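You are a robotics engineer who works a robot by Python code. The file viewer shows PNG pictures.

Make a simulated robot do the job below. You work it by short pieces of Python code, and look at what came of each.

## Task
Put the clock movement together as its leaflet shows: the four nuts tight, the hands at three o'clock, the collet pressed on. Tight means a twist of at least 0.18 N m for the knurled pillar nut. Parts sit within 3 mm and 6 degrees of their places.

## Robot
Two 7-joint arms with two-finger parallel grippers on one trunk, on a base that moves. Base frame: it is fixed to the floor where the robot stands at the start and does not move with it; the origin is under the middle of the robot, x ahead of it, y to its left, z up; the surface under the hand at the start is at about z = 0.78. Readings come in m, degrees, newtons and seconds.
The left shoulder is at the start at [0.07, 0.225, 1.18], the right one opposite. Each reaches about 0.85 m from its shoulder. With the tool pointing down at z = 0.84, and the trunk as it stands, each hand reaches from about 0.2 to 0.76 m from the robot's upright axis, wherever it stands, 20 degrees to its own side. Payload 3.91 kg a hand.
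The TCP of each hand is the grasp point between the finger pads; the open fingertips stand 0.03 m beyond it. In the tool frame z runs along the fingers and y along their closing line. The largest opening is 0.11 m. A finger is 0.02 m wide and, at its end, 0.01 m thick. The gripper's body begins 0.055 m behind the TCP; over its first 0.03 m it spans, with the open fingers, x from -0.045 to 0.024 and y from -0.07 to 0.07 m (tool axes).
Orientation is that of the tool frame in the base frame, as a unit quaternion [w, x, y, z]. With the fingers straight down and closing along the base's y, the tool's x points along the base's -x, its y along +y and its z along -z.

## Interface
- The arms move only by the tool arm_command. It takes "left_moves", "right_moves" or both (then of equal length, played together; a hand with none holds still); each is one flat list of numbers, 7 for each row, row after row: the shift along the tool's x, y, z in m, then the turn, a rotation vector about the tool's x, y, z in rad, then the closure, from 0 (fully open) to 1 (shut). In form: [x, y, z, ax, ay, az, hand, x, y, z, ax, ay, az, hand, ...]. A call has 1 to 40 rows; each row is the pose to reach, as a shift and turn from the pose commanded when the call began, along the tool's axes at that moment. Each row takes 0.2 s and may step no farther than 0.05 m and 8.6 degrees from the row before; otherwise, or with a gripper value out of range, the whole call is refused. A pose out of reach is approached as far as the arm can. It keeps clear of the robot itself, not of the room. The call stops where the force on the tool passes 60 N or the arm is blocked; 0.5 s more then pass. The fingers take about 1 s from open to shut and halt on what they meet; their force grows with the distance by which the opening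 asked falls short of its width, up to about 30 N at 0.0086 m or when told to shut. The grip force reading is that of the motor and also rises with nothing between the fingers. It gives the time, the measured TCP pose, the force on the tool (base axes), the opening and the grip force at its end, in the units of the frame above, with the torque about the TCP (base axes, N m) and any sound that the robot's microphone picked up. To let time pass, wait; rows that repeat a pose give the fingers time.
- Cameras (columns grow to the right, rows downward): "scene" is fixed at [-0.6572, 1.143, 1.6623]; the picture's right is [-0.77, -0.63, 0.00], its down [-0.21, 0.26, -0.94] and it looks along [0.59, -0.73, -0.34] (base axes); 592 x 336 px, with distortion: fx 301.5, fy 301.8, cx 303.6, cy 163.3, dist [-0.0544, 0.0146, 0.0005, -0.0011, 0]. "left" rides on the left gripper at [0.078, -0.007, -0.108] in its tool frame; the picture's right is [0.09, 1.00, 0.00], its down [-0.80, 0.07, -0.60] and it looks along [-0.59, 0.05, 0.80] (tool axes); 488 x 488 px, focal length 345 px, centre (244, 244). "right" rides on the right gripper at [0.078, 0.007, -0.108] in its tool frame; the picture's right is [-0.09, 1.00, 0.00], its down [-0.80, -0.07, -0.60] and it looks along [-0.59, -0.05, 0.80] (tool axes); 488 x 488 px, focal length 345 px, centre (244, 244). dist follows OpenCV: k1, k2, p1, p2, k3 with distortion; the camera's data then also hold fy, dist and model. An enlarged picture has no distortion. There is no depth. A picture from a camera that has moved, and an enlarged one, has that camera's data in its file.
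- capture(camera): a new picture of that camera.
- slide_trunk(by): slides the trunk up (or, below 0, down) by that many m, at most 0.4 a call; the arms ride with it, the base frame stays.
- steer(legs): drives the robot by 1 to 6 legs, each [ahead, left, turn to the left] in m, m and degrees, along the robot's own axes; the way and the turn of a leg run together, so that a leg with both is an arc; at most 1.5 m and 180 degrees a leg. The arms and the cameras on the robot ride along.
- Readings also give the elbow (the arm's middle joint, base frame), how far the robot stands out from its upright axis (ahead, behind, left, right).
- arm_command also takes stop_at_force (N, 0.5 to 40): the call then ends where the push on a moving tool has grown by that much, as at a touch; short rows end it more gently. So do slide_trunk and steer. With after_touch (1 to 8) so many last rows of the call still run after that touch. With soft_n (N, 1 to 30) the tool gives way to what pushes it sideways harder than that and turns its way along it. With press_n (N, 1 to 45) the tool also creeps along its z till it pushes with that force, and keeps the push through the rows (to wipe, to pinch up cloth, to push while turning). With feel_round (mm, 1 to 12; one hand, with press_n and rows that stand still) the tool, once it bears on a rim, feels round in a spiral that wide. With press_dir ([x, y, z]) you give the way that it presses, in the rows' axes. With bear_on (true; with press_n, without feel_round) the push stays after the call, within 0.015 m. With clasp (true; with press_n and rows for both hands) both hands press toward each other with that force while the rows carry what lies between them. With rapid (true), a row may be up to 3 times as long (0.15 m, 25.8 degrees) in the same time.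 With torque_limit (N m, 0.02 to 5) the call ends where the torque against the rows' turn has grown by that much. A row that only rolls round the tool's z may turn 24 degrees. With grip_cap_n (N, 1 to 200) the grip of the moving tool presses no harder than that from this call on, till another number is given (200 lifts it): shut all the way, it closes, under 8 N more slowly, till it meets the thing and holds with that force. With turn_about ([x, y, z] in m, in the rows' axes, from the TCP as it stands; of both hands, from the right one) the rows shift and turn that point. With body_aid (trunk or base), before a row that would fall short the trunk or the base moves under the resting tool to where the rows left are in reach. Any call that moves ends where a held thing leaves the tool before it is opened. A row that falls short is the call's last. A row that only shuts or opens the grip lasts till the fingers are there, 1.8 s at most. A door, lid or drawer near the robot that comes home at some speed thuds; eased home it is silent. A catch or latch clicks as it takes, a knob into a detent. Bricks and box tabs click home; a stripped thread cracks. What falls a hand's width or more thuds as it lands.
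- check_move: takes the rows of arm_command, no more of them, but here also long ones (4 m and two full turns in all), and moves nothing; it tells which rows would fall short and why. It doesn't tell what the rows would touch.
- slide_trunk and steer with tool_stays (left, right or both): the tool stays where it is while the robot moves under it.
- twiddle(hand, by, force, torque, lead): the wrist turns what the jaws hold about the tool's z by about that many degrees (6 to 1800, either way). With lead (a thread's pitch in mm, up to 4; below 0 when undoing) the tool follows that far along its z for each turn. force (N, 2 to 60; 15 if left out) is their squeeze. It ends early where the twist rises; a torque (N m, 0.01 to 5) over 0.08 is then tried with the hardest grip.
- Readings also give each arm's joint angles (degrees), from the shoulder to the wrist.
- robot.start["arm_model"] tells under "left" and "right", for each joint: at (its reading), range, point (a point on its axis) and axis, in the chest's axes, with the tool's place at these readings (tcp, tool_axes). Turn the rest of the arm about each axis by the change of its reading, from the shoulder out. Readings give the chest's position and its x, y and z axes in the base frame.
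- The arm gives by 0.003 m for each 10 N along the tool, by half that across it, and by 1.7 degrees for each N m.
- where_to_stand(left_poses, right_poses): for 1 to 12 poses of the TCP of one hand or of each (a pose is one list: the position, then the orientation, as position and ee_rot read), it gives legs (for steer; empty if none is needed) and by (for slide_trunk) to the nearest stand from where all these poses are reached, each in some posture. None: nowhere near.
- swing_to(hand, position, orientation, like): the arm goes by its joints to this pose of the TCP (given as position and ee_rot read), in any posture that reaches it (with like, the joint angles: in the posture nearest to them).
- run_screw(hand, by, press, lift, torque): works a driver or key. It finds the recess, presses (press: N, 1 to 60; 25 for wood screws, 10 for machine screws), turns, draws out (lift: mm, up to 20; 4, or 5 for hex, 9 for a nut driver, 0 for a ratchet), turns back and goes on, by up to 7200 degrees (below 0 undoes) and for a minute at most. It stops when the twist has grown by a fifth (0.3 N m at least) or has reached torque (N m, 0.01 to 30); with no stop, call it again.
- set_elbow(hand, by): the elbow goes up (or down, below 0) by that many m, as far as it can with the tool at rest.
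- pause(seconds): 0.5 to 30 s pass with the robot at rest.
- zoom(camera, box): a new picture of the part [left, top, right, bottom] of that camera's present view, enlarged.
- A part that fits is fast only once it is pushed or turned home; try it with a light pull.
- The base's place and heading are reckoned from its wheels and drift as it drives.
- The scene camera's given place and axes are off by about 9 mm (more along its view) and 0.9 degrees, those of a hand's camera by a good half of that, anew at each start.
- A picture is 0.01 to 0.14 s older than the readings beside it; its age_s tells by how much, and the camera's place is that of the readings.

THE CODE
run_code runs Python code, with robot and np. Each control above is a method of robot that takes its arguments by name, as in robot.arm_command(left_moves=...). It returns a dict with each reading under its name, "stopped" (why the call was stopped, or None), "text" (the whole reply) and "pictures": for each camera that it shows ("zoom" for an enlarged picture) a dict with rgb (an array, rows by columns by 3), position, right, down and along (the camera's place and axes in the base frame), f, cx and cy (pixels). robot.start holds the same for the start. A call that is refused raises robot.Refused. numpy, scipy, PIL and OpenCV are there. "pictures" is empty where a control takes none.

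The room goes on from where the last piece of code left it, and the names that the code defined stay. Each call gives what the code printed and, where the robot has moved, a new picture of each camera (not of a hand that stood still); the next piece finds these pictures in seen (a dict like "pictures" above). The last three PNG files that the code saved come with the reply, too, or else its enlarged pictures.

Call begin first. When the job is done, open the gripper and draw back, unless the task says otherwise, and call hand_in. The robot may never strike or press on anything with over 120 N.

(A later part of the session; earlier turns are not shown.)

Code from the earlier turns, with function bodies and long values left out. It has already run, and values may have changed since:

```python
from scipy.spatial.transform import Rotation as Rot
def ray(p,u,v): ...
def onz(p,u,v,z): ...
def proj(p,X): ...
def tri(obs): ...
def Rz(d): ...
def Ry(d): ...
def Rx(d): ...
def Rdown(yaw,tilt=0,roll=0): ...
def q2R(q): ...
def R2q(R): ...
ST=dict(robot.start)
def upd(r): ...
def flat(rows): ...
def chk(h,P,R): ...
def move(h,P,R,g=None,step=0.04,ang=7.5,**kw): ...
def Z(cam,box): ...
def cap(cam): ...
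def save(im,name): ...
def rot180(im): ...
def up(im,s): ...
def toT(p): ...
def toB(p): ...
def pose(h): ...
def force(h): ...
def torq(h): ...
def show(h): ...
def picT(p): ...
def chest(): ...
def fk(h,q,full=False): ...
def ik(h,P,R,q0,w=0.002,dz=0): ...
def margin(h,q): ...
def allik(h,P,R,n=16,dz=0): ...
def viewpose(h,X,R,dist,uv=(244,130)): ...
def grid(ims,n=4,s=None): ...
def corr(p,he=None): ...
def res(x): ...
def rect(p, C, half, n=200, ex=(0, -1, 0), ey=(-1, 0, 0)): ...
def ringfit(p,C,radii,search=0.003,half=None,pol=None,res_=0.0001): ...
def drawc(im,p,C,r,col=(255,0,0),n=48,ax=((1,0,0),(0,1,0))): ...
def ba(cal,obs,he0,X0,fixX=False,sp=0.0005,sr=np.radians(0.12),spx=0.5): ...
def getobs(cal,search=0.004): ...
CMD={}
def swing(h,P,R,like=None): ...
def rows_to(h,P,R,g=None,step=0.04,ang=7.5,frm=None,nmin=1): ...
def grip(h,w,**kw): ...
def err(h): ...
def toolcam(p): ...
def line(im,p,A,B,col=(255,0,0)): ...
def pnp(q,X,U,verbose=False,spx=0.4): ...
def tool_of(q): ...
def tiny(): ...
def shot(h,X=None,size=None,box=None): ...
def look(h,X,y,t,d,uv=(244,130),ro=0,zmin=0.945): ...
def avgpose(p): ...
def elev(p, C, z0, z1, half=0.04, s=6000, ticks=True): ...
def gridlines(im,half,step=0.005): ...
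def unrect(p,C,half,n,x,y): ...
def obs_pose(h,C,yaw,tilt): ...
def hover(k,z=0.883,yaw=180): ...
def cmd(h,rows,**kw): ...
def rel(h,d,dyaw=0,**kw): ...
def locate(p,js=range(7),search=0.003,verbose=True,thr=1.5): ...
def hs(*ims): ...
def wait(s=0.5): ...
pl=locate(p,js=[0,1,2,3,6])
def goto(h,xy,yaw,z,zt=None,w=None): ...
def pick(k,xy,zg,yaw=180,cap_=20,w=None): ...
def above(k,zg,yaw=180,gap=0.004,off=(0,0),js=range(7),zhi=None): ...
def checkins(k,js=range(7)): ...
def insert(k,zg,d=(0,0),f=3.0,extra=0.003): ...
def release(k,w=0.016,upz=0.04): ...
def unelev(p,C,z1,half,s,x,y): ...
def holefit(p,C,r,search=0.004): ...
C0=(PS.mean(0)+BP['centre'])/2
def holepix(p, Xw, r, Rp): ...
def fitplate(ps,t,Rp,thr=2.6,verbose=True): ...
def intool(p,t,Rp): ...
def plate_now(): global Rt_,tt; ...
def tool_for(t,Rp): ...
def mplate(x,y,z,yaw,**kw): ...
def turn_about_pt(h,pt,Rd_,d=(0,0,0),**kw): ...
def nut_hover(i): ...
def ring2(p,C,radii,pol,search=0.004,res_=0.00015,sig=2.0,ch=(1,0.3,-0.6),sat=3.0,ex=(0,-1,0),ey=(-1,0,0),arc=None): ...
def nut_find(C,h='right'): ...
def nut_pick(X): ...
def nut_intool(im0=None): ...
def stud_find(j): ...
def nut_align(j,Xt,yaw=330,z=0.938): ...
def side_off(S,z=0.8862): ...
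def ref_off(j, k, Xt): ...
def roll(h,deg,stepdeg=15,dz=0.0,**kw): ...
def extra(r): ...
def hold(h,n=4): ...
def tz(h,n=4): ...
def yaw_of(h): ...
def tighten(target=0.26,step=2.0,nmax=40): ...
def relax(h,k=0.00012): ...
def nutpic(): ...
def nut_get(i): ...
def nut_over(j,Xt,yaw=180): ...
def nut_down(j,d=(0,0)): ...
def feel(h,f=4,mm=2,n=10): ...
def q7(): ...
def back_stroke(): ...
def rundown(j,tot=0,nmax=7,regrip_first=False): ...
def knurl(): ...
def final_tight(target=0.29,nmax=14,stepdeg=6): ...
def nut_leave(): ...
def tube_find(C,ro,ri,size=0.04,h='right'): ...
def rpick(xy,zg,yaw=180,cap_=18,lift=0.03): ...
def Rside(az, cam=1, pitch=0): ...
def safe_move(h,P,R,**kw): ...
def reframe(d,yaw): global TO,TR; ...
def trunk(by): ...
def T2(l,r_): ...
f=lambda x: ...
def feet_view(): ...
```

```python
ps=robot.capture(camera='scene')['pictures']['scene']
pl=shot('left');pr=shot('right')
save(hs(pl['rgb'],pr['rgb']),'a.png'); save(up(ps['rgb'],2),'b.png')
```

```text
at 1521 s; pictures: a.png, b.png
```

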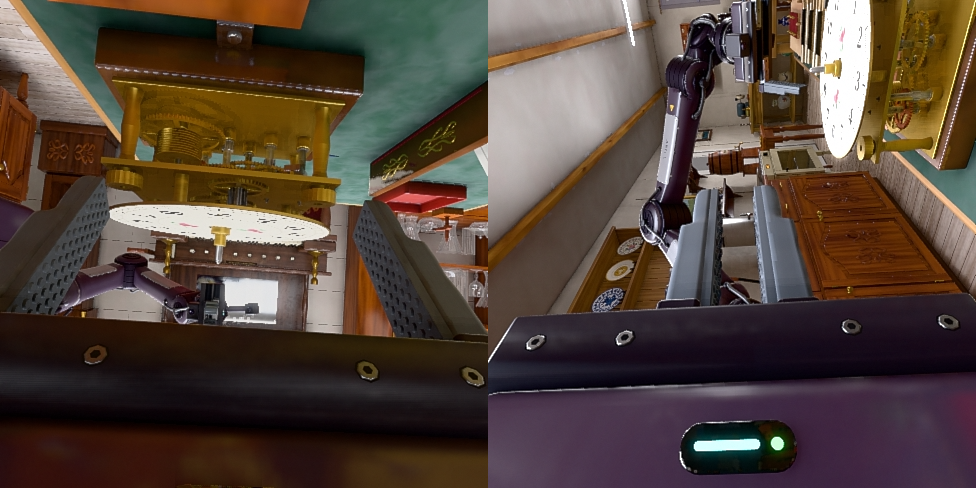

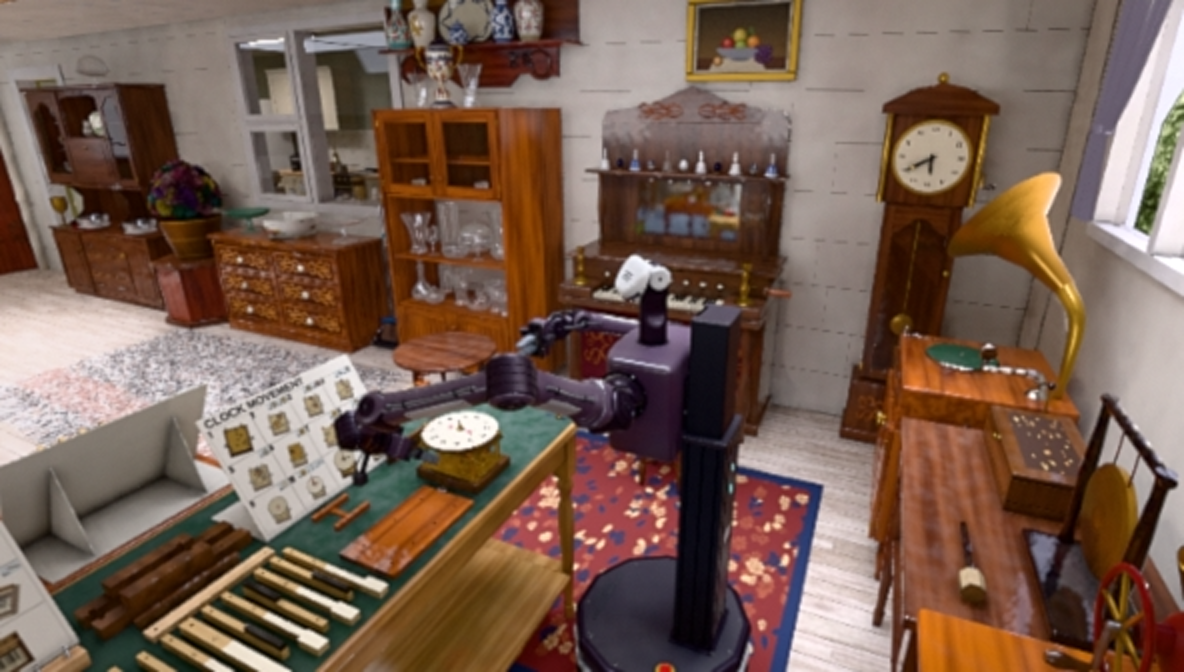

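```python
r=trunk(0.13); show('left'); show('right'); print(chest()[0])
q0=[110,20,-122,85,-60,25,-15]
tg={'HH':([0.428,-0.354,0.8115],180),'MH':([0.571,-0.122,0.8115],180),'CL':([0.756,-0.1435,0.8115],180),'A90':([0.51,0.002,0.94],90),'A180':([0.51,0.002,0.96],180)}
for sh in [(0.02,0.17),(0.03,0.2),(0.03,0.25),(0.035,0.3)]:
  for dz in (0,-0.06,-0.12):
    out=[]
    for k,(P,y) in tg.items():
        q,e,a=ik('right',np.array(P)-[sh[0],sh[1],0],Rdown(y),np.array(q0)+[0,0,0,0,0,0,180-y],dz=dz)
        out.append(f"{k}:{e*1000:.0f}/{margin('right',q):.0f}/q4={q[3]:.0f}")
    print(sh,dz,out)
```

```text
left p [0.5165 0.1779 1.0639] ytr [-89.7   48.13  -0.31] F [-0.3  0.6  1.8] T [0.01 0.01 0.  ] w 0.1097 gf 0.1 q [-22.2, 126.7, -5.3, 79.0, -20.6, 85.6, 46.9]
right p [ 0.4992 -0.2994  1.1494] ytr [179.07   0.09 -89.93] F [-0.1  0.9  0.2] T [-0.01  0.   -0.01] w 0.0149 gf 0.0 q [57.3, 61.9, -50.3, 115.6, -22.7, 39.0, -11.6]
[ 0.0419 -0.2506  1.1597]
(0.02, 0.17) 0 ['HH:0/12/q4=121', 'MH:0/20/q4=79', 'CL:17/0/q4=18', 'A90:0/16/q4=83', 'A180:0/16/q4=84']
(0.02, 0.17) -0.06 ['HH:0/8/q4=126', 'MH:0/20/q4=84', 'CL:14/0/q4=21', 'A90:0/16/q4=83', 'A180:0/16/q4=83']
(0.02, 0.17) -0.12 ['HH:0/4/q4=128', 'MH:0/20/q4=87', 'CL:13/0/q4=24', 'A90:0/15/q4=81', 'A180:0/14/q4=80']
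(0.03, 0.2) 0 ['HH:0/10/q4=122', 'MH:0/20/q4=85', 'CL:10/0/q4=19', 'A90:0/22/q4=91', 'A180:0/22/q4=92']
(0.03, 0.2) -0.06 ['HH:0/4/q4=126', 'MH:0/20/q4=90', 'CL:8/0/q4=22', 'A90:0/22/q4=91', 'A180:0/22/q4=91']
(0.03, 0.2) -0.12 ['HH:0/0/q4=129', 'MH:0/20/q4=92', 'CL:8/0/q4=25', 'A90:0/21/q4=89', 'A180:0/21/q4=88']
(0.03, 0.25) 0 ['HH:0/8/q4=118', 'MH:0/19/q4=89', 'CL:7/0/q4=19', 'A90:0/22/q4=99', 'A180:0/22/q4=99']
(0.03, 0.25) -0.06 ['HH:0/0/q4=122', 'MH:0/19/q4=94', 'CL:5/0/q4=22', 'A90:0/21/q4=99', 'A180:0/21/q4=98']
(0.03, 0.25) -0.12 ['HH:2/0/q4=125', 'MH:0/18/q4=96', 'CL:5/0/q4=25', 'A90:0/20/q4=96', 'A180:0/20/q4=95']
(0.035, 0.3) 0 ['HH:0/7/q4=114', 'MH:0/18/q4=93', 'CL:3/0/q4=19', 'A90:0/21/q4=106', 'A180:0/21/q4=106']
(0.035, 0.3) -0.06 ['HH:0/0/q4=118', 'MH:0/17/q4=97', 'CL:2/0/q4=22', 'A90:0/20/q4=106', 'A180:0/20/q4=105']
(0.035, 0.3) -0.12 ['HH:30/0/q4=116', 'MH:0/16/q4=99', 'CL:3/0/q4=25', 'A90:0/19/q4=103', 'A180:0/19/q4=102']
at 1531 s; pictures: scene, right, left
```

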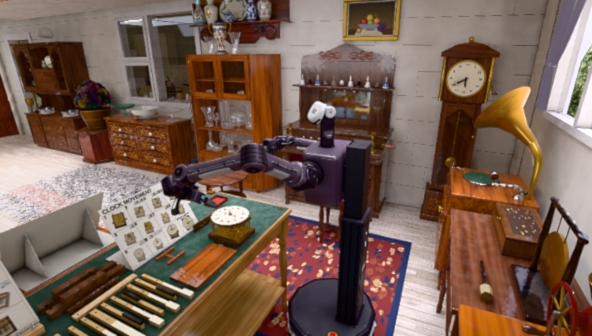

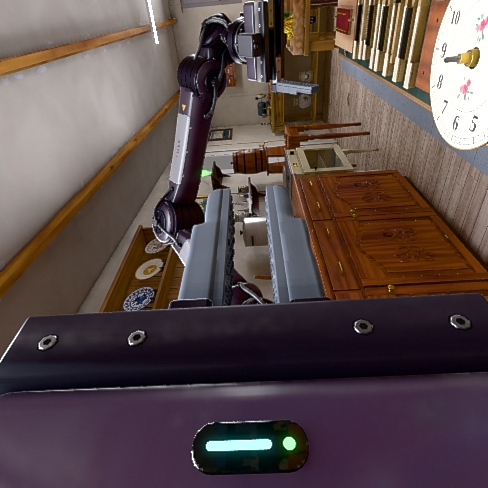

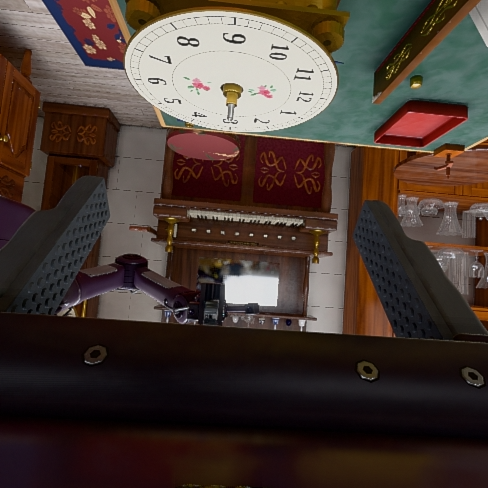

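```python
Bc=chest()[0].copy(); Bc[2]=0; print(Bc, chest()[1].round(3))
ql=[-21,127,-6,79,-20,86,48]
def tst(sh,th,dz):
    out=[]
    for k,(P,y) in tg.items():
        P2=Bc+Rz(-th)@(np.array(P)-Bc-[sh[0],sh[1],0])
        q,e,a=ik('right',P2,Rz(-th)@Rdown(y),np.array(q0)+[0,0,0,0,0,0,180-y],dz=dz)
        out.append(f"{k}:{e*1000:.0f}/{margin('right',q):.0f}/q4={q[3]:.0f}")
    P2=Bc+Rz(-th)@(np.array([0.517,0.177,0.935])-Bc-[sh[0],sh[1],0])
    q,e,a=ik('left',P2,Rz(-th)@Rdown(270,48),np.array(ql),dz=dz)
    out.append(f"L:{e*1000:.0f}/{margin('left',q):.0f} {q.round()}")
    print(sh,th,dz,out)
for sh in [(0.0,0.12),(0.01,0.17),(0.01,0.22)]:
  for th in (10,18):
    for dz in (0,-0.06): tst(sh,th,dz)
```

```text
[ 0.0419 -0.2506  0.    ] [[ 1.     0.004  0.004]
 [-0.004  1.     0.001]
 [-0.004 -0.001  1.   ]]
(0.0, 0.12) 10 0 ['HH:0/10/q4=125', 'MH:0/19/q4=80', 'CL:14/0/q4=18', 'A90:0/19/q4=80', 'A180:0/19/q4=81', 'L:0/10 [-56. 133.  26.  87. -10.  62.  58.]']
(0.0, 0.12) 10 -0.06 ['HH:0/5/q4=130', 'MH:0/19/q4=85', 'CL:11/0/q4=21', 'A90:0/19/q4=80', 'A180:0/18/q4=80', 'L:0/15 [-49. 132.  28.  89. -18.  66.  58.]']
(0.0, 0.12) 18 0 ['HH:0/7/q4=130', 'MH:0/19/q4=89', 'CL:2/0/q4=19', 'A90:0/20/q4=90', 'A180:0/21/q4=90', 'L:0/1 [-65. 144.  37.  79. -10.  65.  59.]']
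(0.0, 0.12) 18 -0.06 ['HH:2/0/q4=135', 'MH:0/18/q4=94', 'CL:0/0/q4=24', 'A90:0/20/q4=90', 'A180:0/20/q4=89', 'L:0/5 [-58. 142.  38.  81. -15.  68.  60.]']
(0.01, 0.17) 10 0 ['HH:0/7/q4=126', 'MH:0/19/q4=89', 'CL:5/0/q4=19', 'A90:0/21/q4=93', 'A180:0/21/q4=93', 'L:0/10 [-56. 133.  29.  95. -10.  55.  61.]']
(0.01, 0.17) 10 -0.06 ['HH:0/0/q4=131', 'MH:0/19/q4=93', 'CL:3/0/q4=22', 'A90:0/21/q4=92', 'A180:0/21/q4=92', 'L:0/16 [-48. 131.  32.  96. -17.  59.  63.]']
(0.01, 0.17) 18 0 ['HH:0/12/q4=132', 'MH:0/18/q4=97', 'CL:0/16/q4=32', 'A90:0/20/q4=101', 'A180:0/20/q4=101', 'L:0/2 [-64. 144.  40.  87. -12.  58.  61.]']
(0.01, 0.17) 18 -0.06 ['HH:0/6/q4=138', 'MH:0/16/q4=101', 'CL:0/14/q4=39', 'A90:0/19/q4=101', 'A180:0/19/q4=100', 'L:0/5 [-58. 142.  42.  89. -16.  61.  64.]']
(0.01, 0.22) 10 0 ['HH:0/19/q4=125', 'MH:0/18/q4=93', 'CL:1/0/q4=20', 'A90:0/21/q4=101', 'A180:0/21/q4=101', 'L:0/8 [-58. 136.  34.  99.  -9.  49.  66.]']
(0.01, 0.22) 10 -0.06 ['HH:17/0/q4=125', 'MH:0/17/q4=97', 'CL:0/0/q4=27', 'A90:0/20/q4=100', 'A180:0/20/q4=100', 'L:0/13 [-50. 134.  36. 100. -15.  53.  68.]']
(0.01, 0.22) 18 0 ['HH:0/15/q4=129', 'MH:0/16/q4=100', 'CL:0/15/q4=37', 'A90:0/18/q4=108', 'A180:0/19/q4=109', 'L:0/0 [-66. 146.  44.  91. -12.  52.  65.]']
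(0.01, 0.22) 18 -0.06 ['HH:0/10/q4=134', 'MH:0/14/q4=105', 'CL:0/13/q4=44', 'A90:0/17/q4=108', 'A180:0/17/q4=108', 'L:0/3 [-59. 144.  47.  93. -16.  56.  68.]']
at 1531 s; pictures: none, as the robot has not moved
```

```python
swing('right',[0.52,-0.36,1.06],Rdown(180),like=q0); wait(0.6); show('right')
r=upd(robot.steer(legs=[[0.012,0.17,0]],stop_at_force=10)); print(extra(r)); wait(0.7)
for h in ('left','right'): CMD[h]=pose(h); show(h)
print(chest())
```

```text
right p [ 0.5195 -0.3585  1.0608] ytr [-179.75    0.11   -0.02] F [-0.3 -0.2 -0.1] T [-0.03  0.01 -0.01] w 0.0149 gf 0.0 q [137.2, 21.8, -123.3, 98.3, -71.1, 40.8, -20.0]

left p [0.5318 0.3474 1.0645] ytr [-89.88  48.05  -0.31] F [-0.  -0.9 -0.1] T [ 0.02 -0.01  0.01] w 0.1097 gf 0.0 q [-19.8, 127.4, -5.1, 82.3, -21.7, 83.5, 48.1]
right p [ 0.534  -0.1867  1.0596] ytr [179.91   0.02   0.11] F [ 0.4  0.9 -0.2] T [-0.03 -0.    0.04] w 0.0149 gf 0.0 q [137.8, 24.3, -124.1, 99.5, -71.0, 40.4, -21.3]
(array([ 0.056 , -0.0621,  1.1604]), array([[ 1.    ,  0.0079,  0.0041],
       [-0.0079,  0.9998,  0.0165],
       [-0.0039, -0.0165,  0.9999]]))
at 1540 s; pictures: scene, right, left
```

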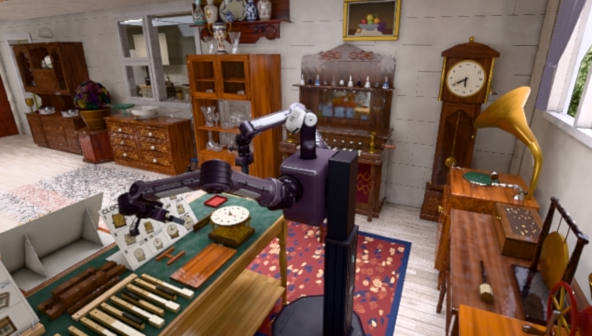

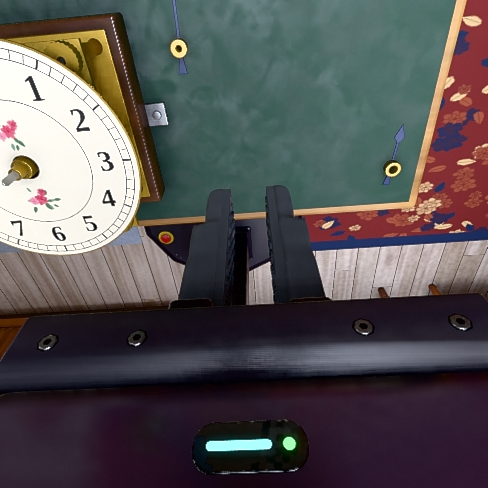

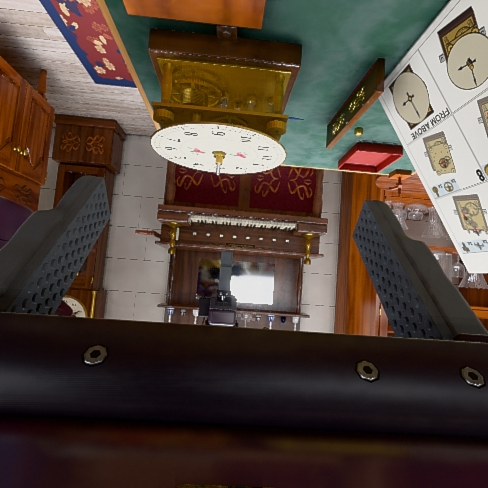

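```python
wait(1.0); print(chest())
safe_move('left',[0.517,0.177,1.06],Rdown(270,48),step=0.025)
safe_move('left',[0.517,0.177,0.935],Rdown(270,48),step=0.02); wait(0.6); show('left')
grip('right',0.04)
safe_move('right',[0.52,0.0,1.06],Rdown(180),step=0.025); wait(0.8); show('right'); print(chest())
pr=shot('right',[*C0[:2],0.905],0.22); pl=shot('left',[*C0[:2],0.915],0.07)
im=gridlines(rect(pr,[C0[0],C0[1],0.905],0.1,700),0.1,0.01)
save(hs(im,elev(pl,[C0[0],C0[1],0.92],0.89,0.95,0.03,8000)),'a.png')
X,sc=ring2(pr,[C0[0],C0[1],0.905],[0.095],[-1],0.008,res_=0.0003,ch=(0.3,0.3,0.4)); print(X,sc)
```

```text
(array([ 0.056 , -0.0621,  1.1604]), array([[ 1.    ,  0.0079,  0.0039],
       [-0.0079,  0.9998,  0.0164],
       [-0.0038, -0.0165,  0.9999]]))
left p [0.5167 0.1778 0.9369] ytr [-90.03  47.72  -0.02] F [0.1 0.2 0. ] T [-0.02 -0.    0.02] w 0.1097 gf 0.0 q [-36.8, 120.6, 12.1, 106.2, -16.2, 49.6, 57.5]
right p [ 0.5199 -0.0019  1.0617] ytr [-179.98    0.02    0.11] F [-0.3 -0.  -0.7] T [-0.01  0.    0.02] w 0.0399 gf 0.0 q [132.0, -2.9, -113.3, 81.0, -70.8, 45.3, -7.3]
(array([ 0.0567, -0.0621,  1.1608]), array([[ 1.    ,  0.0079,  0.0041],
       [-0.0079,  0.9998,  0.0169],
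       [-0.0039, -0.017 ,  0.9998]]))
[ 0.5116 -0.0001  0.905 ] 2.205151859131348
at 1549 s; pictures: scene, right, left, a.png
```

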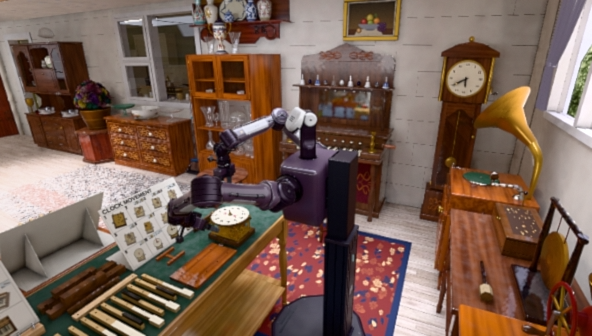

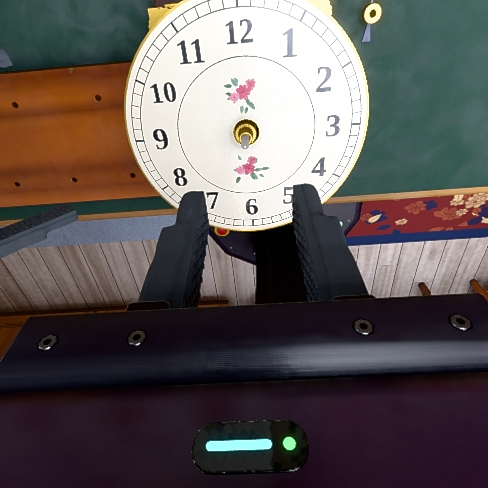

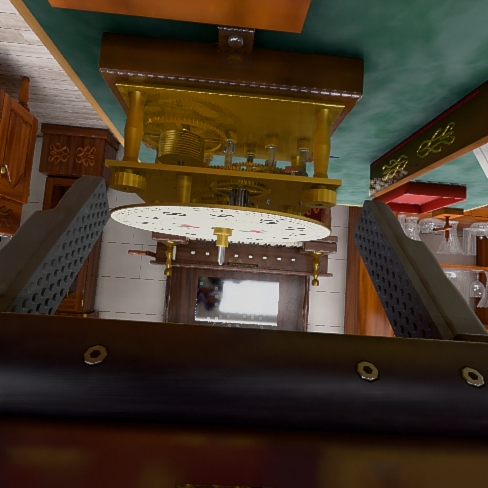

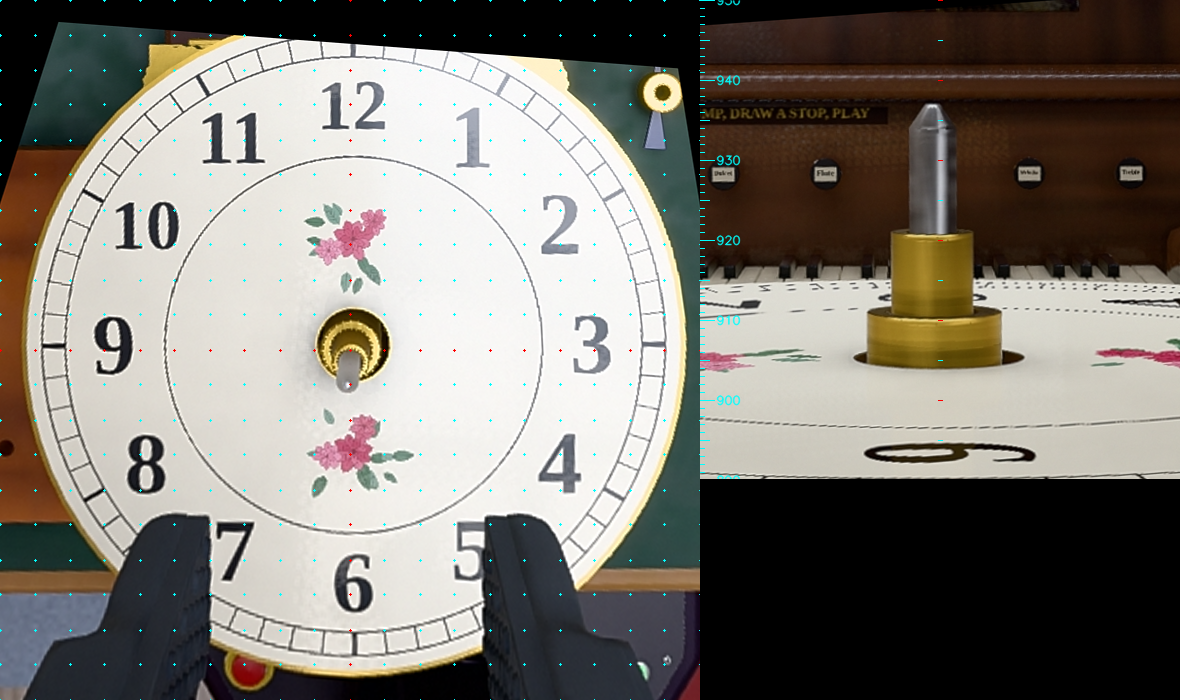

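```python
reframe([0.0012,-0.0011,0],-0.15)
safe_move('right',[0.47,-0.2,1.04],Rdown(180),step=0.03)
safe_move('right',[0.43,-0.35,1.0],Rdown(180),step=0.03)
safe_move('right',[0.428,-0.354,0.87],Rdown(180),step=0.02); wait(0.8); show('right')
HH=np.array([0.428,-0.354,0.789])
pr=shot('right',HH+[0.015,0,0],0.13)
im=gridlines(rect(pr,[HH[0]+0.015,HH[1],0.782],0.06,720),0.06,0.005)
save(hs(im,pr['rgb']),'a.png')
```

```text
right p [ 0.4265 -0.3571  0.8693] ytr [-179.83    0.1    -0.13] F [-0.  -0.5  0.2] T [ 0.02 -0.05 -0.01] w 0.0399 gf 0.1 q [123.0, 65.8, -134.8, 124.3, -70.3, 3.4, -36.6]
at 1555 s; pictures: scene, right, a.png
```

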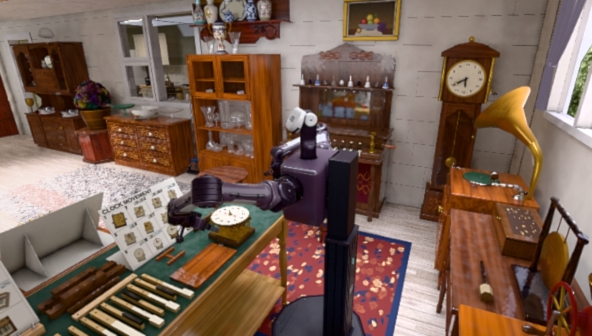

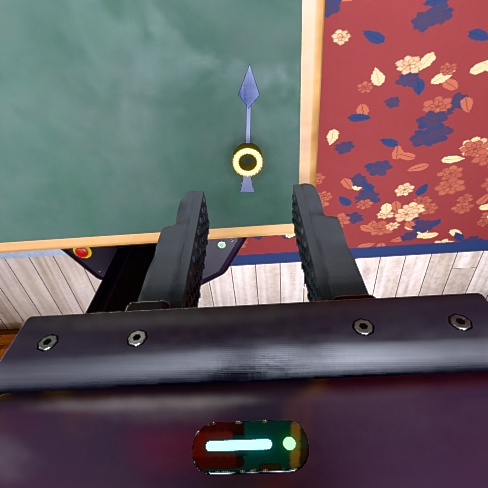

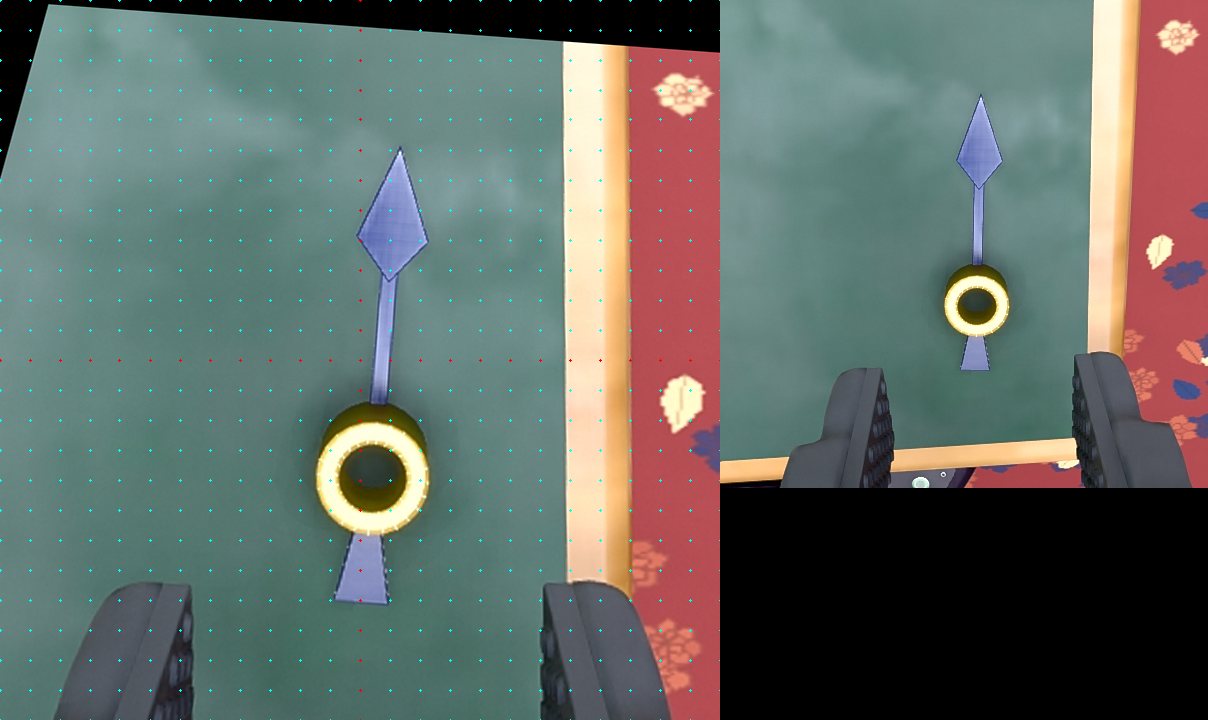

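```python
X,sc=ring2(pr,[0.427,-0.3563,0.789],[0.009,0.0054],[-1,1],0.004,res_=0.0001,ch=(0.6,0.4,-0.3)); print(X,sc)
def sync(h,n=3):
    Ps=[];Rs=[]
    for i in range(n):
        wait(0.5); P,R=pose(h); Ps.append(P);Rs.append(R)
    CMD[h]=(np.mean(Ps,0),Rot.from_matrix(Rs).mean().as_matrix()); print(h,'sync',CMD[h][0],np.ptp(Ps,axis=0))
sync('right')
grip('right',0.034)
safe_move('right',[X[0],X[1],0.835],Rdown(175.16),step=0.01); wait(0.8); show('right')
pr=shot('right',X+[0.015,0,0],0.11)
X2,sc=ring2(pr,X,[0.009,0.0054],[-1,1],0.004,res_=0.0001,ch=(0.6,0.4,-0.3)); print(X2,sc)
im=pr['rgb'].copy(); drawc(im,pr,X2,0.009); drawc(im,pr,X2,0.0054); drawc(im,pr,X2-[0,0,0.009],0.009,(0,255,255))
save(hs(gridlines(rect(pr,[X2[0]+0.015,X2[1],0.782],0.05,600),0.05,0.005),im),'a.png')
```

```text
[ 0.4263 -0.3563  0.789 ] 2.98916095111369
right sync [ 0.4266 -0.3571  0.8693] [0. 0. 0.]
right p [ 0.426  -0.3547  0.837 ] ytr [174.98  -0.11   0.01] F [-1.1  0.7 -0.1] T [-0.02  0.01  0.01] w 0.0339 gf 0.1 q [112.3, 66.0, -129.8, 122.0, -68.1, -2.1, -32.9]
[ 0.4249 -0.3555  0.789 ] 2.9873385562032575
at 1560 s; pictures: scene, right, a.png
```

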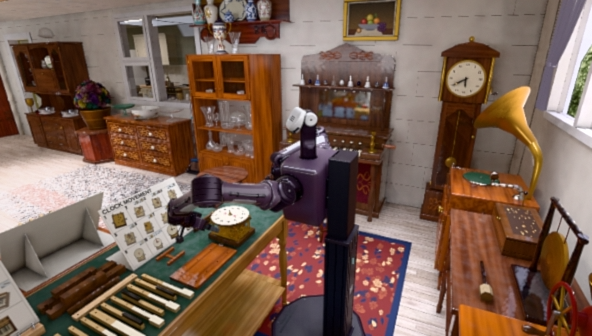

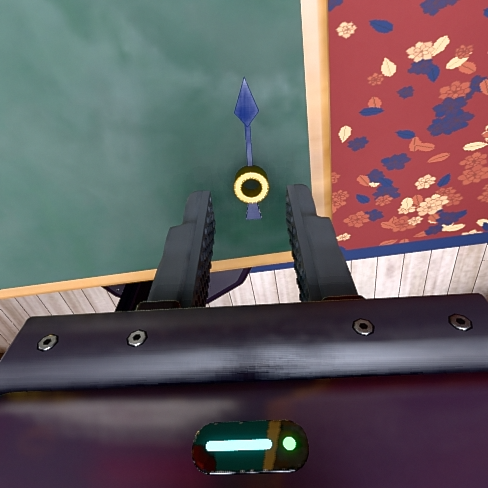

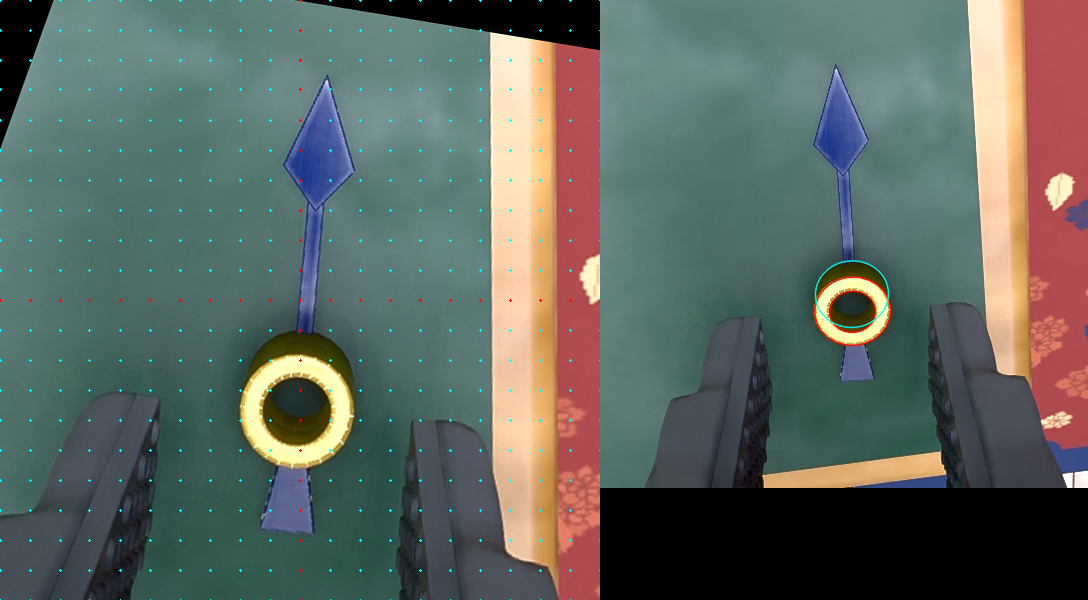

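```python
xy=[0.4258,-0.3560]
move('right',[xy[0],xy[1],0.816],Rdown(175.1),step=0.004,stop_at_force=3); wait(0.6); show('right')
r=move('right',[xy[0],xy[1],0.8105],Rdown(175.1),step=0.0007,stop_at_force=2); wait(0.6); show('right')
P,R=pose('right'); p0=shot('right',P+R@[0,0,0.03],0.07)
save(p0['rgb'],'a.png'); print(CMD['right'][0])
```

```text
right p [ 0.4272 -0.3551  0.8168] ytr [174.98  -0.12  -0.1 ] F [0.3 0.1 0.6] T [-0.02  0.01  0.  ] w 0.0339 gf 0.2 q [106.4, 65.6, -127.0, 120.2, -66.6, -4.6, -34.1]
right p [ 0.426  -0.3554  0.8101] ytr [174.98  -0.12  -0.1 ] F [-0.1 -0.8 -0.6] T [-0.01 -0.01  0.01] w 0.0339 gf 0.1 q [105.7, 65.5, -127.2, 119.9, -65.9, -5.2, -34.3]
[ 0.4258 -0.356   0.8105]
at 1565 s; pictures: scene, right, a.png
```

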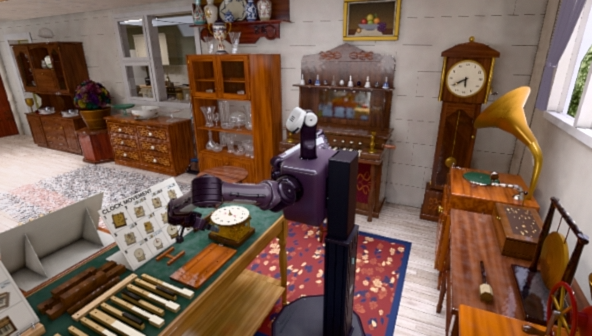

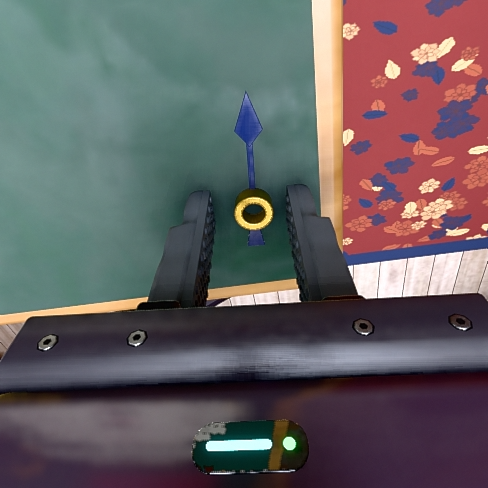

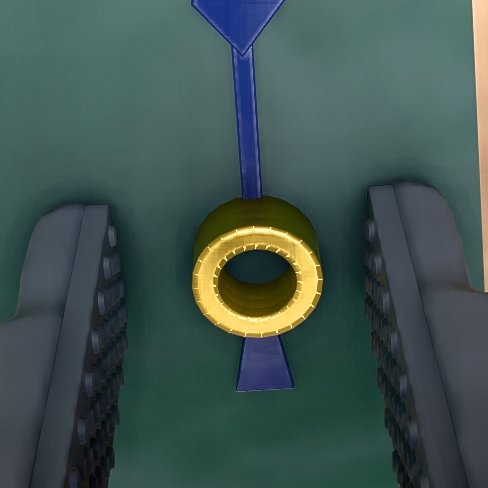

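```python
rel('right',[0,0,0.0005],step=0.001)
grip('right',0.0,grip_cap_n=18); wait(0.6); show('right')
P,R=pose('right'); p0=shot('right',P+R@[0.01,0,0.03],0.09)
rel('right',[0,0,0.03],step=0.005); wait(0.6); P,R=pose('right'); p1=shot('right',P+R@[0.01,0,0.03],0.09); show('right')
save(hs(p0['rgb'],p1['rgb']),'a.png')
def held(p,zt,radii,pol,**kw):
    P,R=p['tool']; C=P+R@[0,0,zt]
    X,sc=ring2(p,C,radii,pol,0.004,res_=0.0001,ex=tuple(R[:,1]),ey=tuple(-R[:,0]),**kw); return R.T@(X-P),sc
for p in (p0,p1): print(held(p,0.022,[0.009,0.0056],[-1,1],ch=(0.6,0.4,-0.3)))
```

```text
right p [ 0.4275 -0.3549  0.8112] ytr [174.98   0.01   0.11] F [ 0.1 -0.4  0.3] T [-0.01 -0.02  0.04] w 0.0171 gf 17.1 q [105.6, 65.2, -127.2, 119.9, -66.1, -5.2, -33.9]
right p [ 0.4259 -0.3553  0.8427] ytr [174.98   0.01   0.11] F [-0.4 -0.4 -0.4] T [-0.03  0.01 -0.01] w 0.0171 gf 16.5 q [109.3, 67.1, -124.7, 122.2, -71.2, -2.2, -32.8]
(array([-0.0023, -0.0004,  0.022 ]), np.float64(2.8808338023793283))
(array([-0.0023, -0.0005,  0.022 ]), np.float64(2.8969101050220503))
at 1570 s; pictures: scene, right, a.png
```

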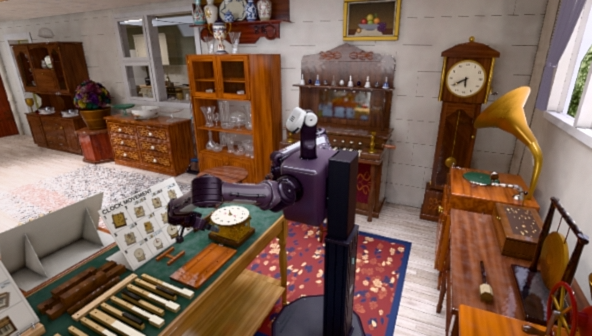

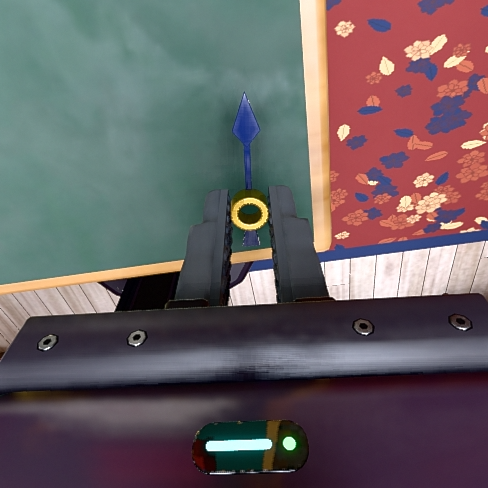

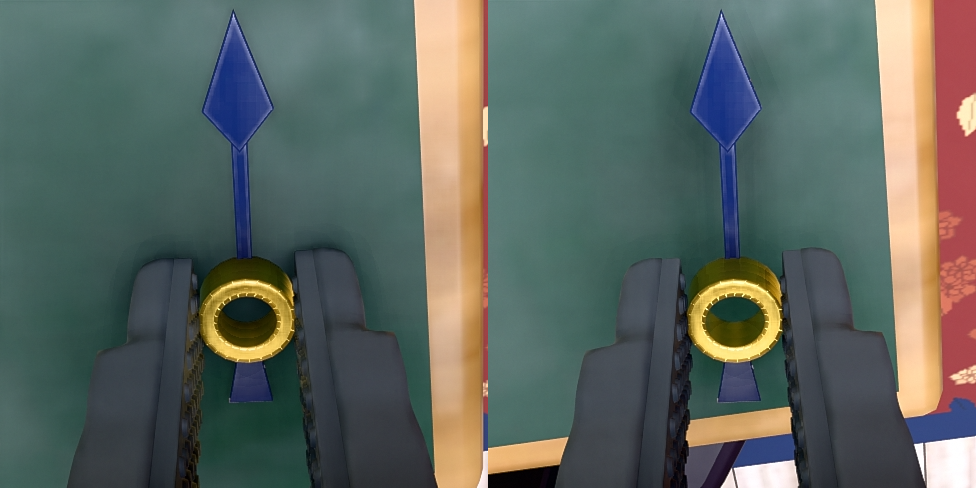

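```python
P,R=CMD['right']
safe_move('right',[P[0],P[1],0.99],R,step=0.02)
safe_move('right',[0.50,-0.15,0.995],Rdown(135),step=0.02,ang=5)
safe_move('right',[C0[0],C0[1],0.995],Rdown(90.36),step=0.02,ang=5); wait(0.6); show('right'); 
sync('right',1)
safe_move('right',[C0[0],C0[1]-0.001,0.972],Rdown(90.36),step=0.004,stop_at_force=3); wait(0.8); show('right')
def views(zc=0.935,z0=0.90,z1=0.96,half=0.03,sz=0.07):
    global pr,pl
    P,R=pose('right'); pr=shot('right',P+R@[0,0,0.03],sz); pl=shot('left',[C0[0],C0[1],zc],0.075)
    im=hs(pr['rgb'],elev(pl,[C0[0],C0[1],zc],z0,z1,half,8000)); save(im,'a.png')
views()
print(held(pr,0.022,[0.009,0.0056],[-1,1],ch=(0.6,0.4,-0.3)))
```

```text
right p [0.5108 0.003  0.9957] ytr [90.53  0.18  0.14] F [-0.3 -0.3 -0.7] T [-0.02 -0.    0.01] w 0.0171 gf 16.1 q [122.5, -1.7, -111.2, 84.5, -69.8, 34.4, 85.7]
right sync [0.5108 0.0028 0.9956] [0. 0. 0.]
right p [0.5126 0.0008 0.972 ] ytr [90.11 -0.16  0.02] F [ 0.5 -0.6 -0.1] T [ 0.    0.   -0.01] w 0.0171 gf 17.4 q [119.8, -1.5, -112.0, 85.8, -68.5, 31.1, 87.2]
(array([0.0008, 0.0001, 0.022 ]), np.float64(0.7087741974528666))
at 1582 s; pictures: scene, right, a.png
```

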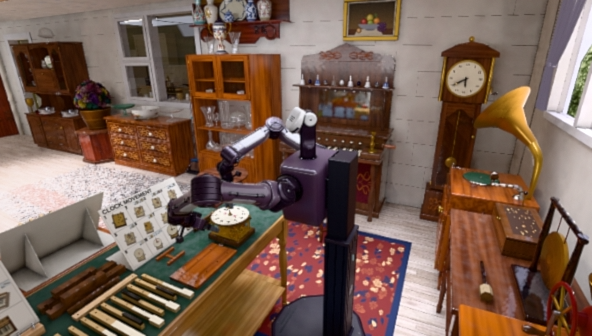

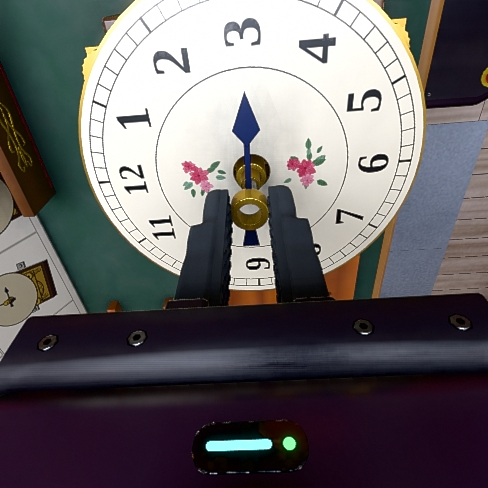

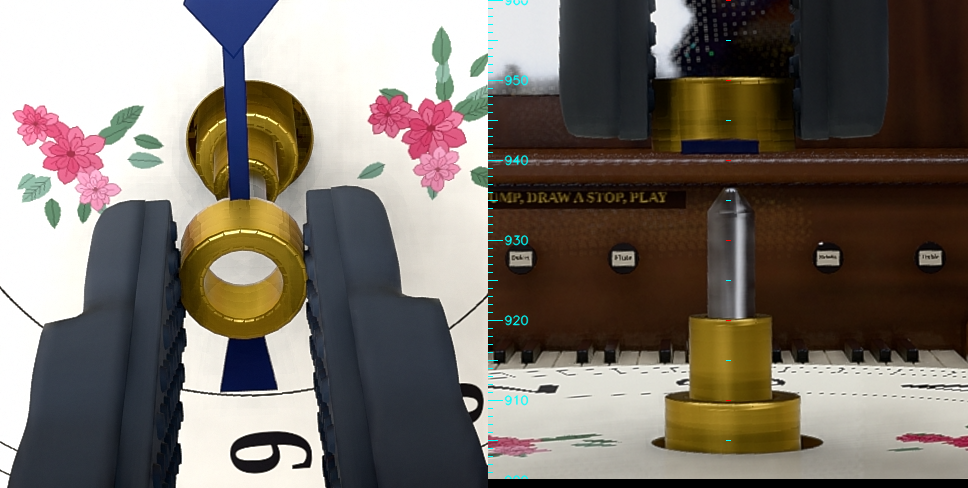

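```python
im=pr['rgb'].copy()
P,R=pr['tool']
Xh,sc=ring2(pr,np.array([P[0],P[1]+0.002,0.9503]),[0.009,0.0056],[0,0],0.003,res_=0.0001,ch=(0.3,0.3,0.6)); print('hub',Xh,sc,R.T@(Xh-P))
Xd,sc=ring2(pr,np.array([C0[0],C0[1],0.9053]),[0.0108],[1],0.003,res_=0.0001,ch=(0.3,0.3,0.6)); print('dialhole',Xd,sc)
drawc(im,pr,Xh,0.009);drawc(im,pr,Xh,0.0056);drawc(im,pr,Xd,0.0108);drawc(im,pr,Xd+[0,0,0.005],0.0085,(0,255,255));drawc(im,pr,Xd+[0,0,0.015],0.00515,(0,255,0))
save(up(im,2),'b.png')
```

```text
hub [0.5111 0.002  0.9503] 2.64030917276878 [-0.0014 -0.0004  0.0215]
dialhole [0.5094 0.002  0.9053] 2.5311218589032753
at 1582 s; pictures: b.png
```

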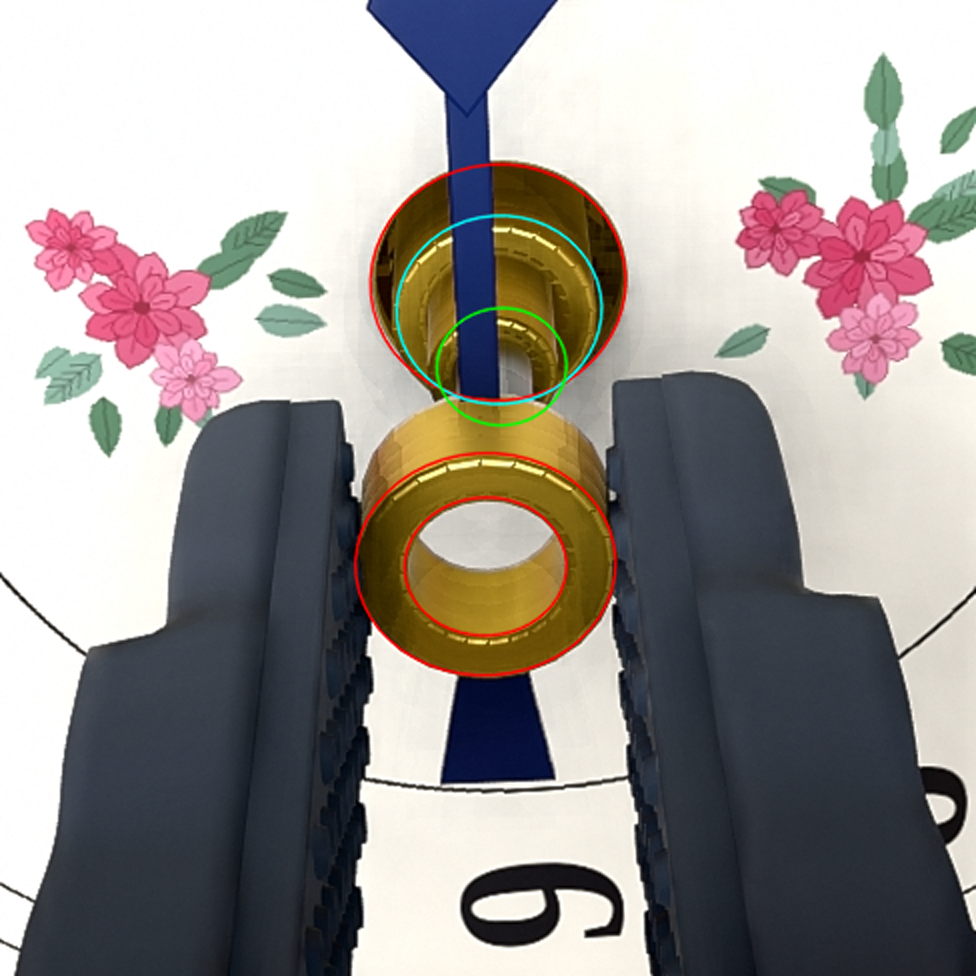

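```python
rel('right',[-0.0011,0.0003,0],step=0.001); 
r=rel('right',[0,0,-0.0185],step=0.0015,stop_at_force=2.5); wait(0.8); show('right')
views(0.925,0.90,0.95,0.025,0.05)
im=pr['rgb'].copy(); P,R=pr['tool']
Xh,sc=ring2(pr,P+R@[-0.0014,-0.0004,0.0215],[0.009,0.0056],[0,0],0.003,res_=0.0001,ch=(0.3,0.3,0.6)); print('hub',Xh,sc,R.T@(Xh-P))
drawc(im,pr,Xh,0.009);drawc(im,pr,Xh,0.0056)
for z in (0.9325,):drawc(im,pr,[Xh[0],Xh[1],z],0.003,(0,255,0))
drawc(im,pr,[Xh[0],Xh[1],0.9362],0.001,(0,255,0)); drawc(im,pr,[Xh[0],Xh[1],0.9102],0.0085,(0,255,255))
save(up(im,2),'b.png')
```

```text
right p [0.5113 0.0007 0.9541] ytr [90.11 -0.09 -0.07] F [ 0.   0.4 -0.4] T [ 0.01 -0.01 -0.03] w 0.0171 gf 15.8 q [117.8, -1.9, -112.7, 85.8, -67.4, 29.2, 87.7]
hub [0.5118 0.0028 0.933 ] 2.4248337557352113 [-0.0017 -0.0002  0.0215]
at 1586 s; pictures: scene, right, a.png, b.png
```

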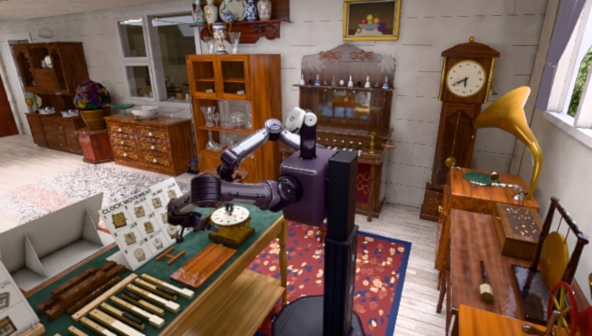

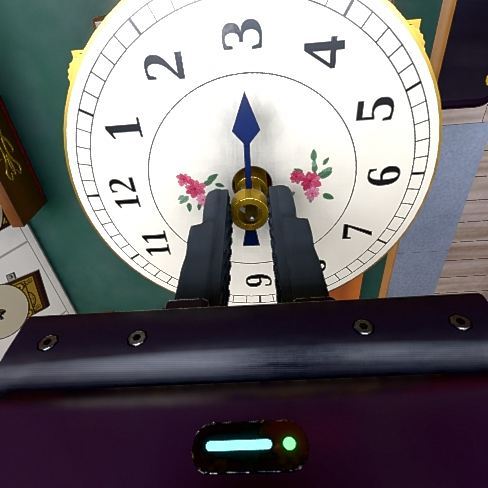

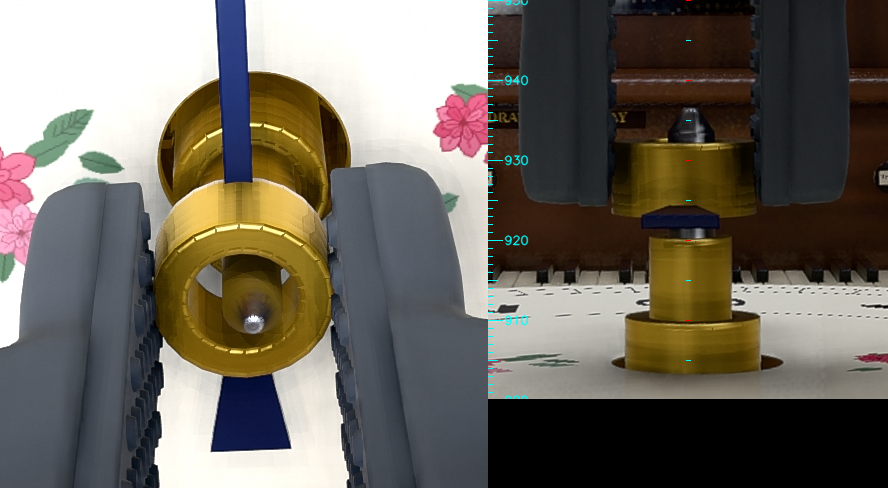

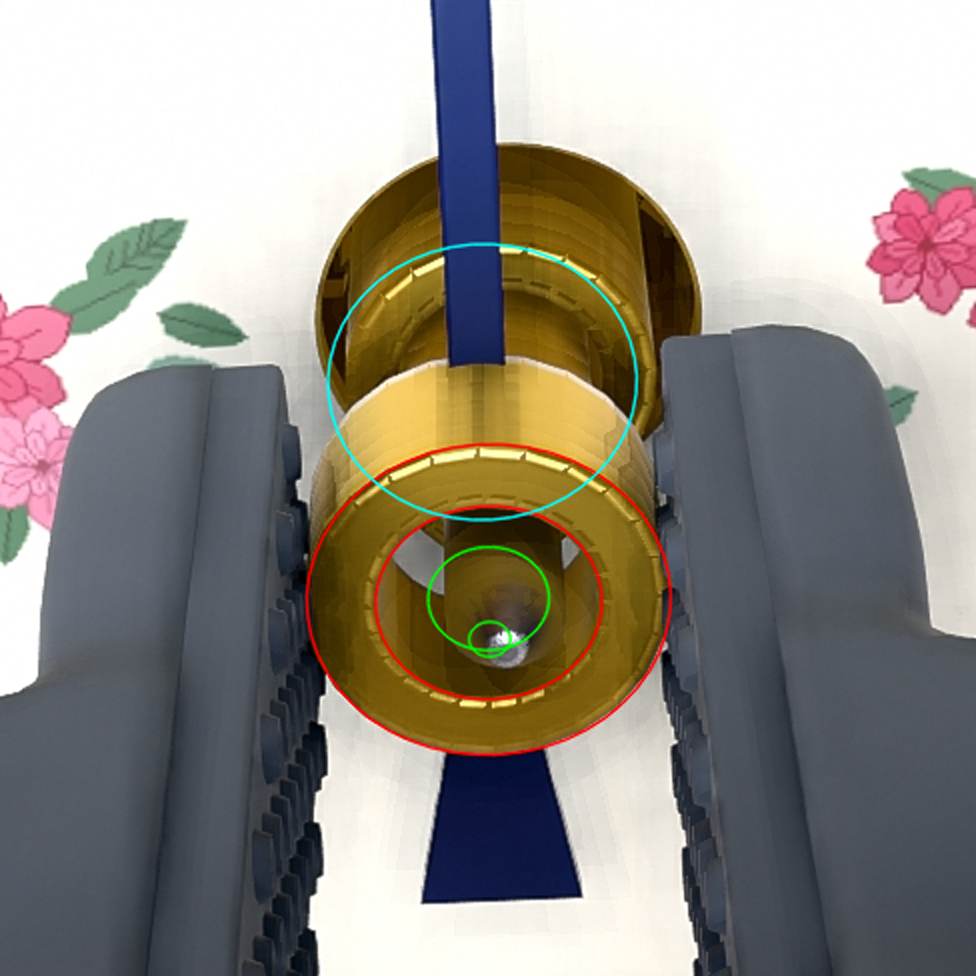

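```python
rel('right',[-0.0008,0.0,-0.0015],step=0.0006,stop_at_force=2.5); wait(0.8); show('right')
views(0.925,0.90,0.95,0.025,0.05)
```

```text
right p [0.5091 0.0005 0.9538] ytr [90.11 -0.07  0.09] F [0.2 0.6 0.6] T [-0.01  0.02  0.02] w 0.0171 gf 16.4 q [117.6, -1.8, -112.7, 86.1, -67.3, 28.9, 87.9]
at 1587 s; pictures: scene, a.png
```

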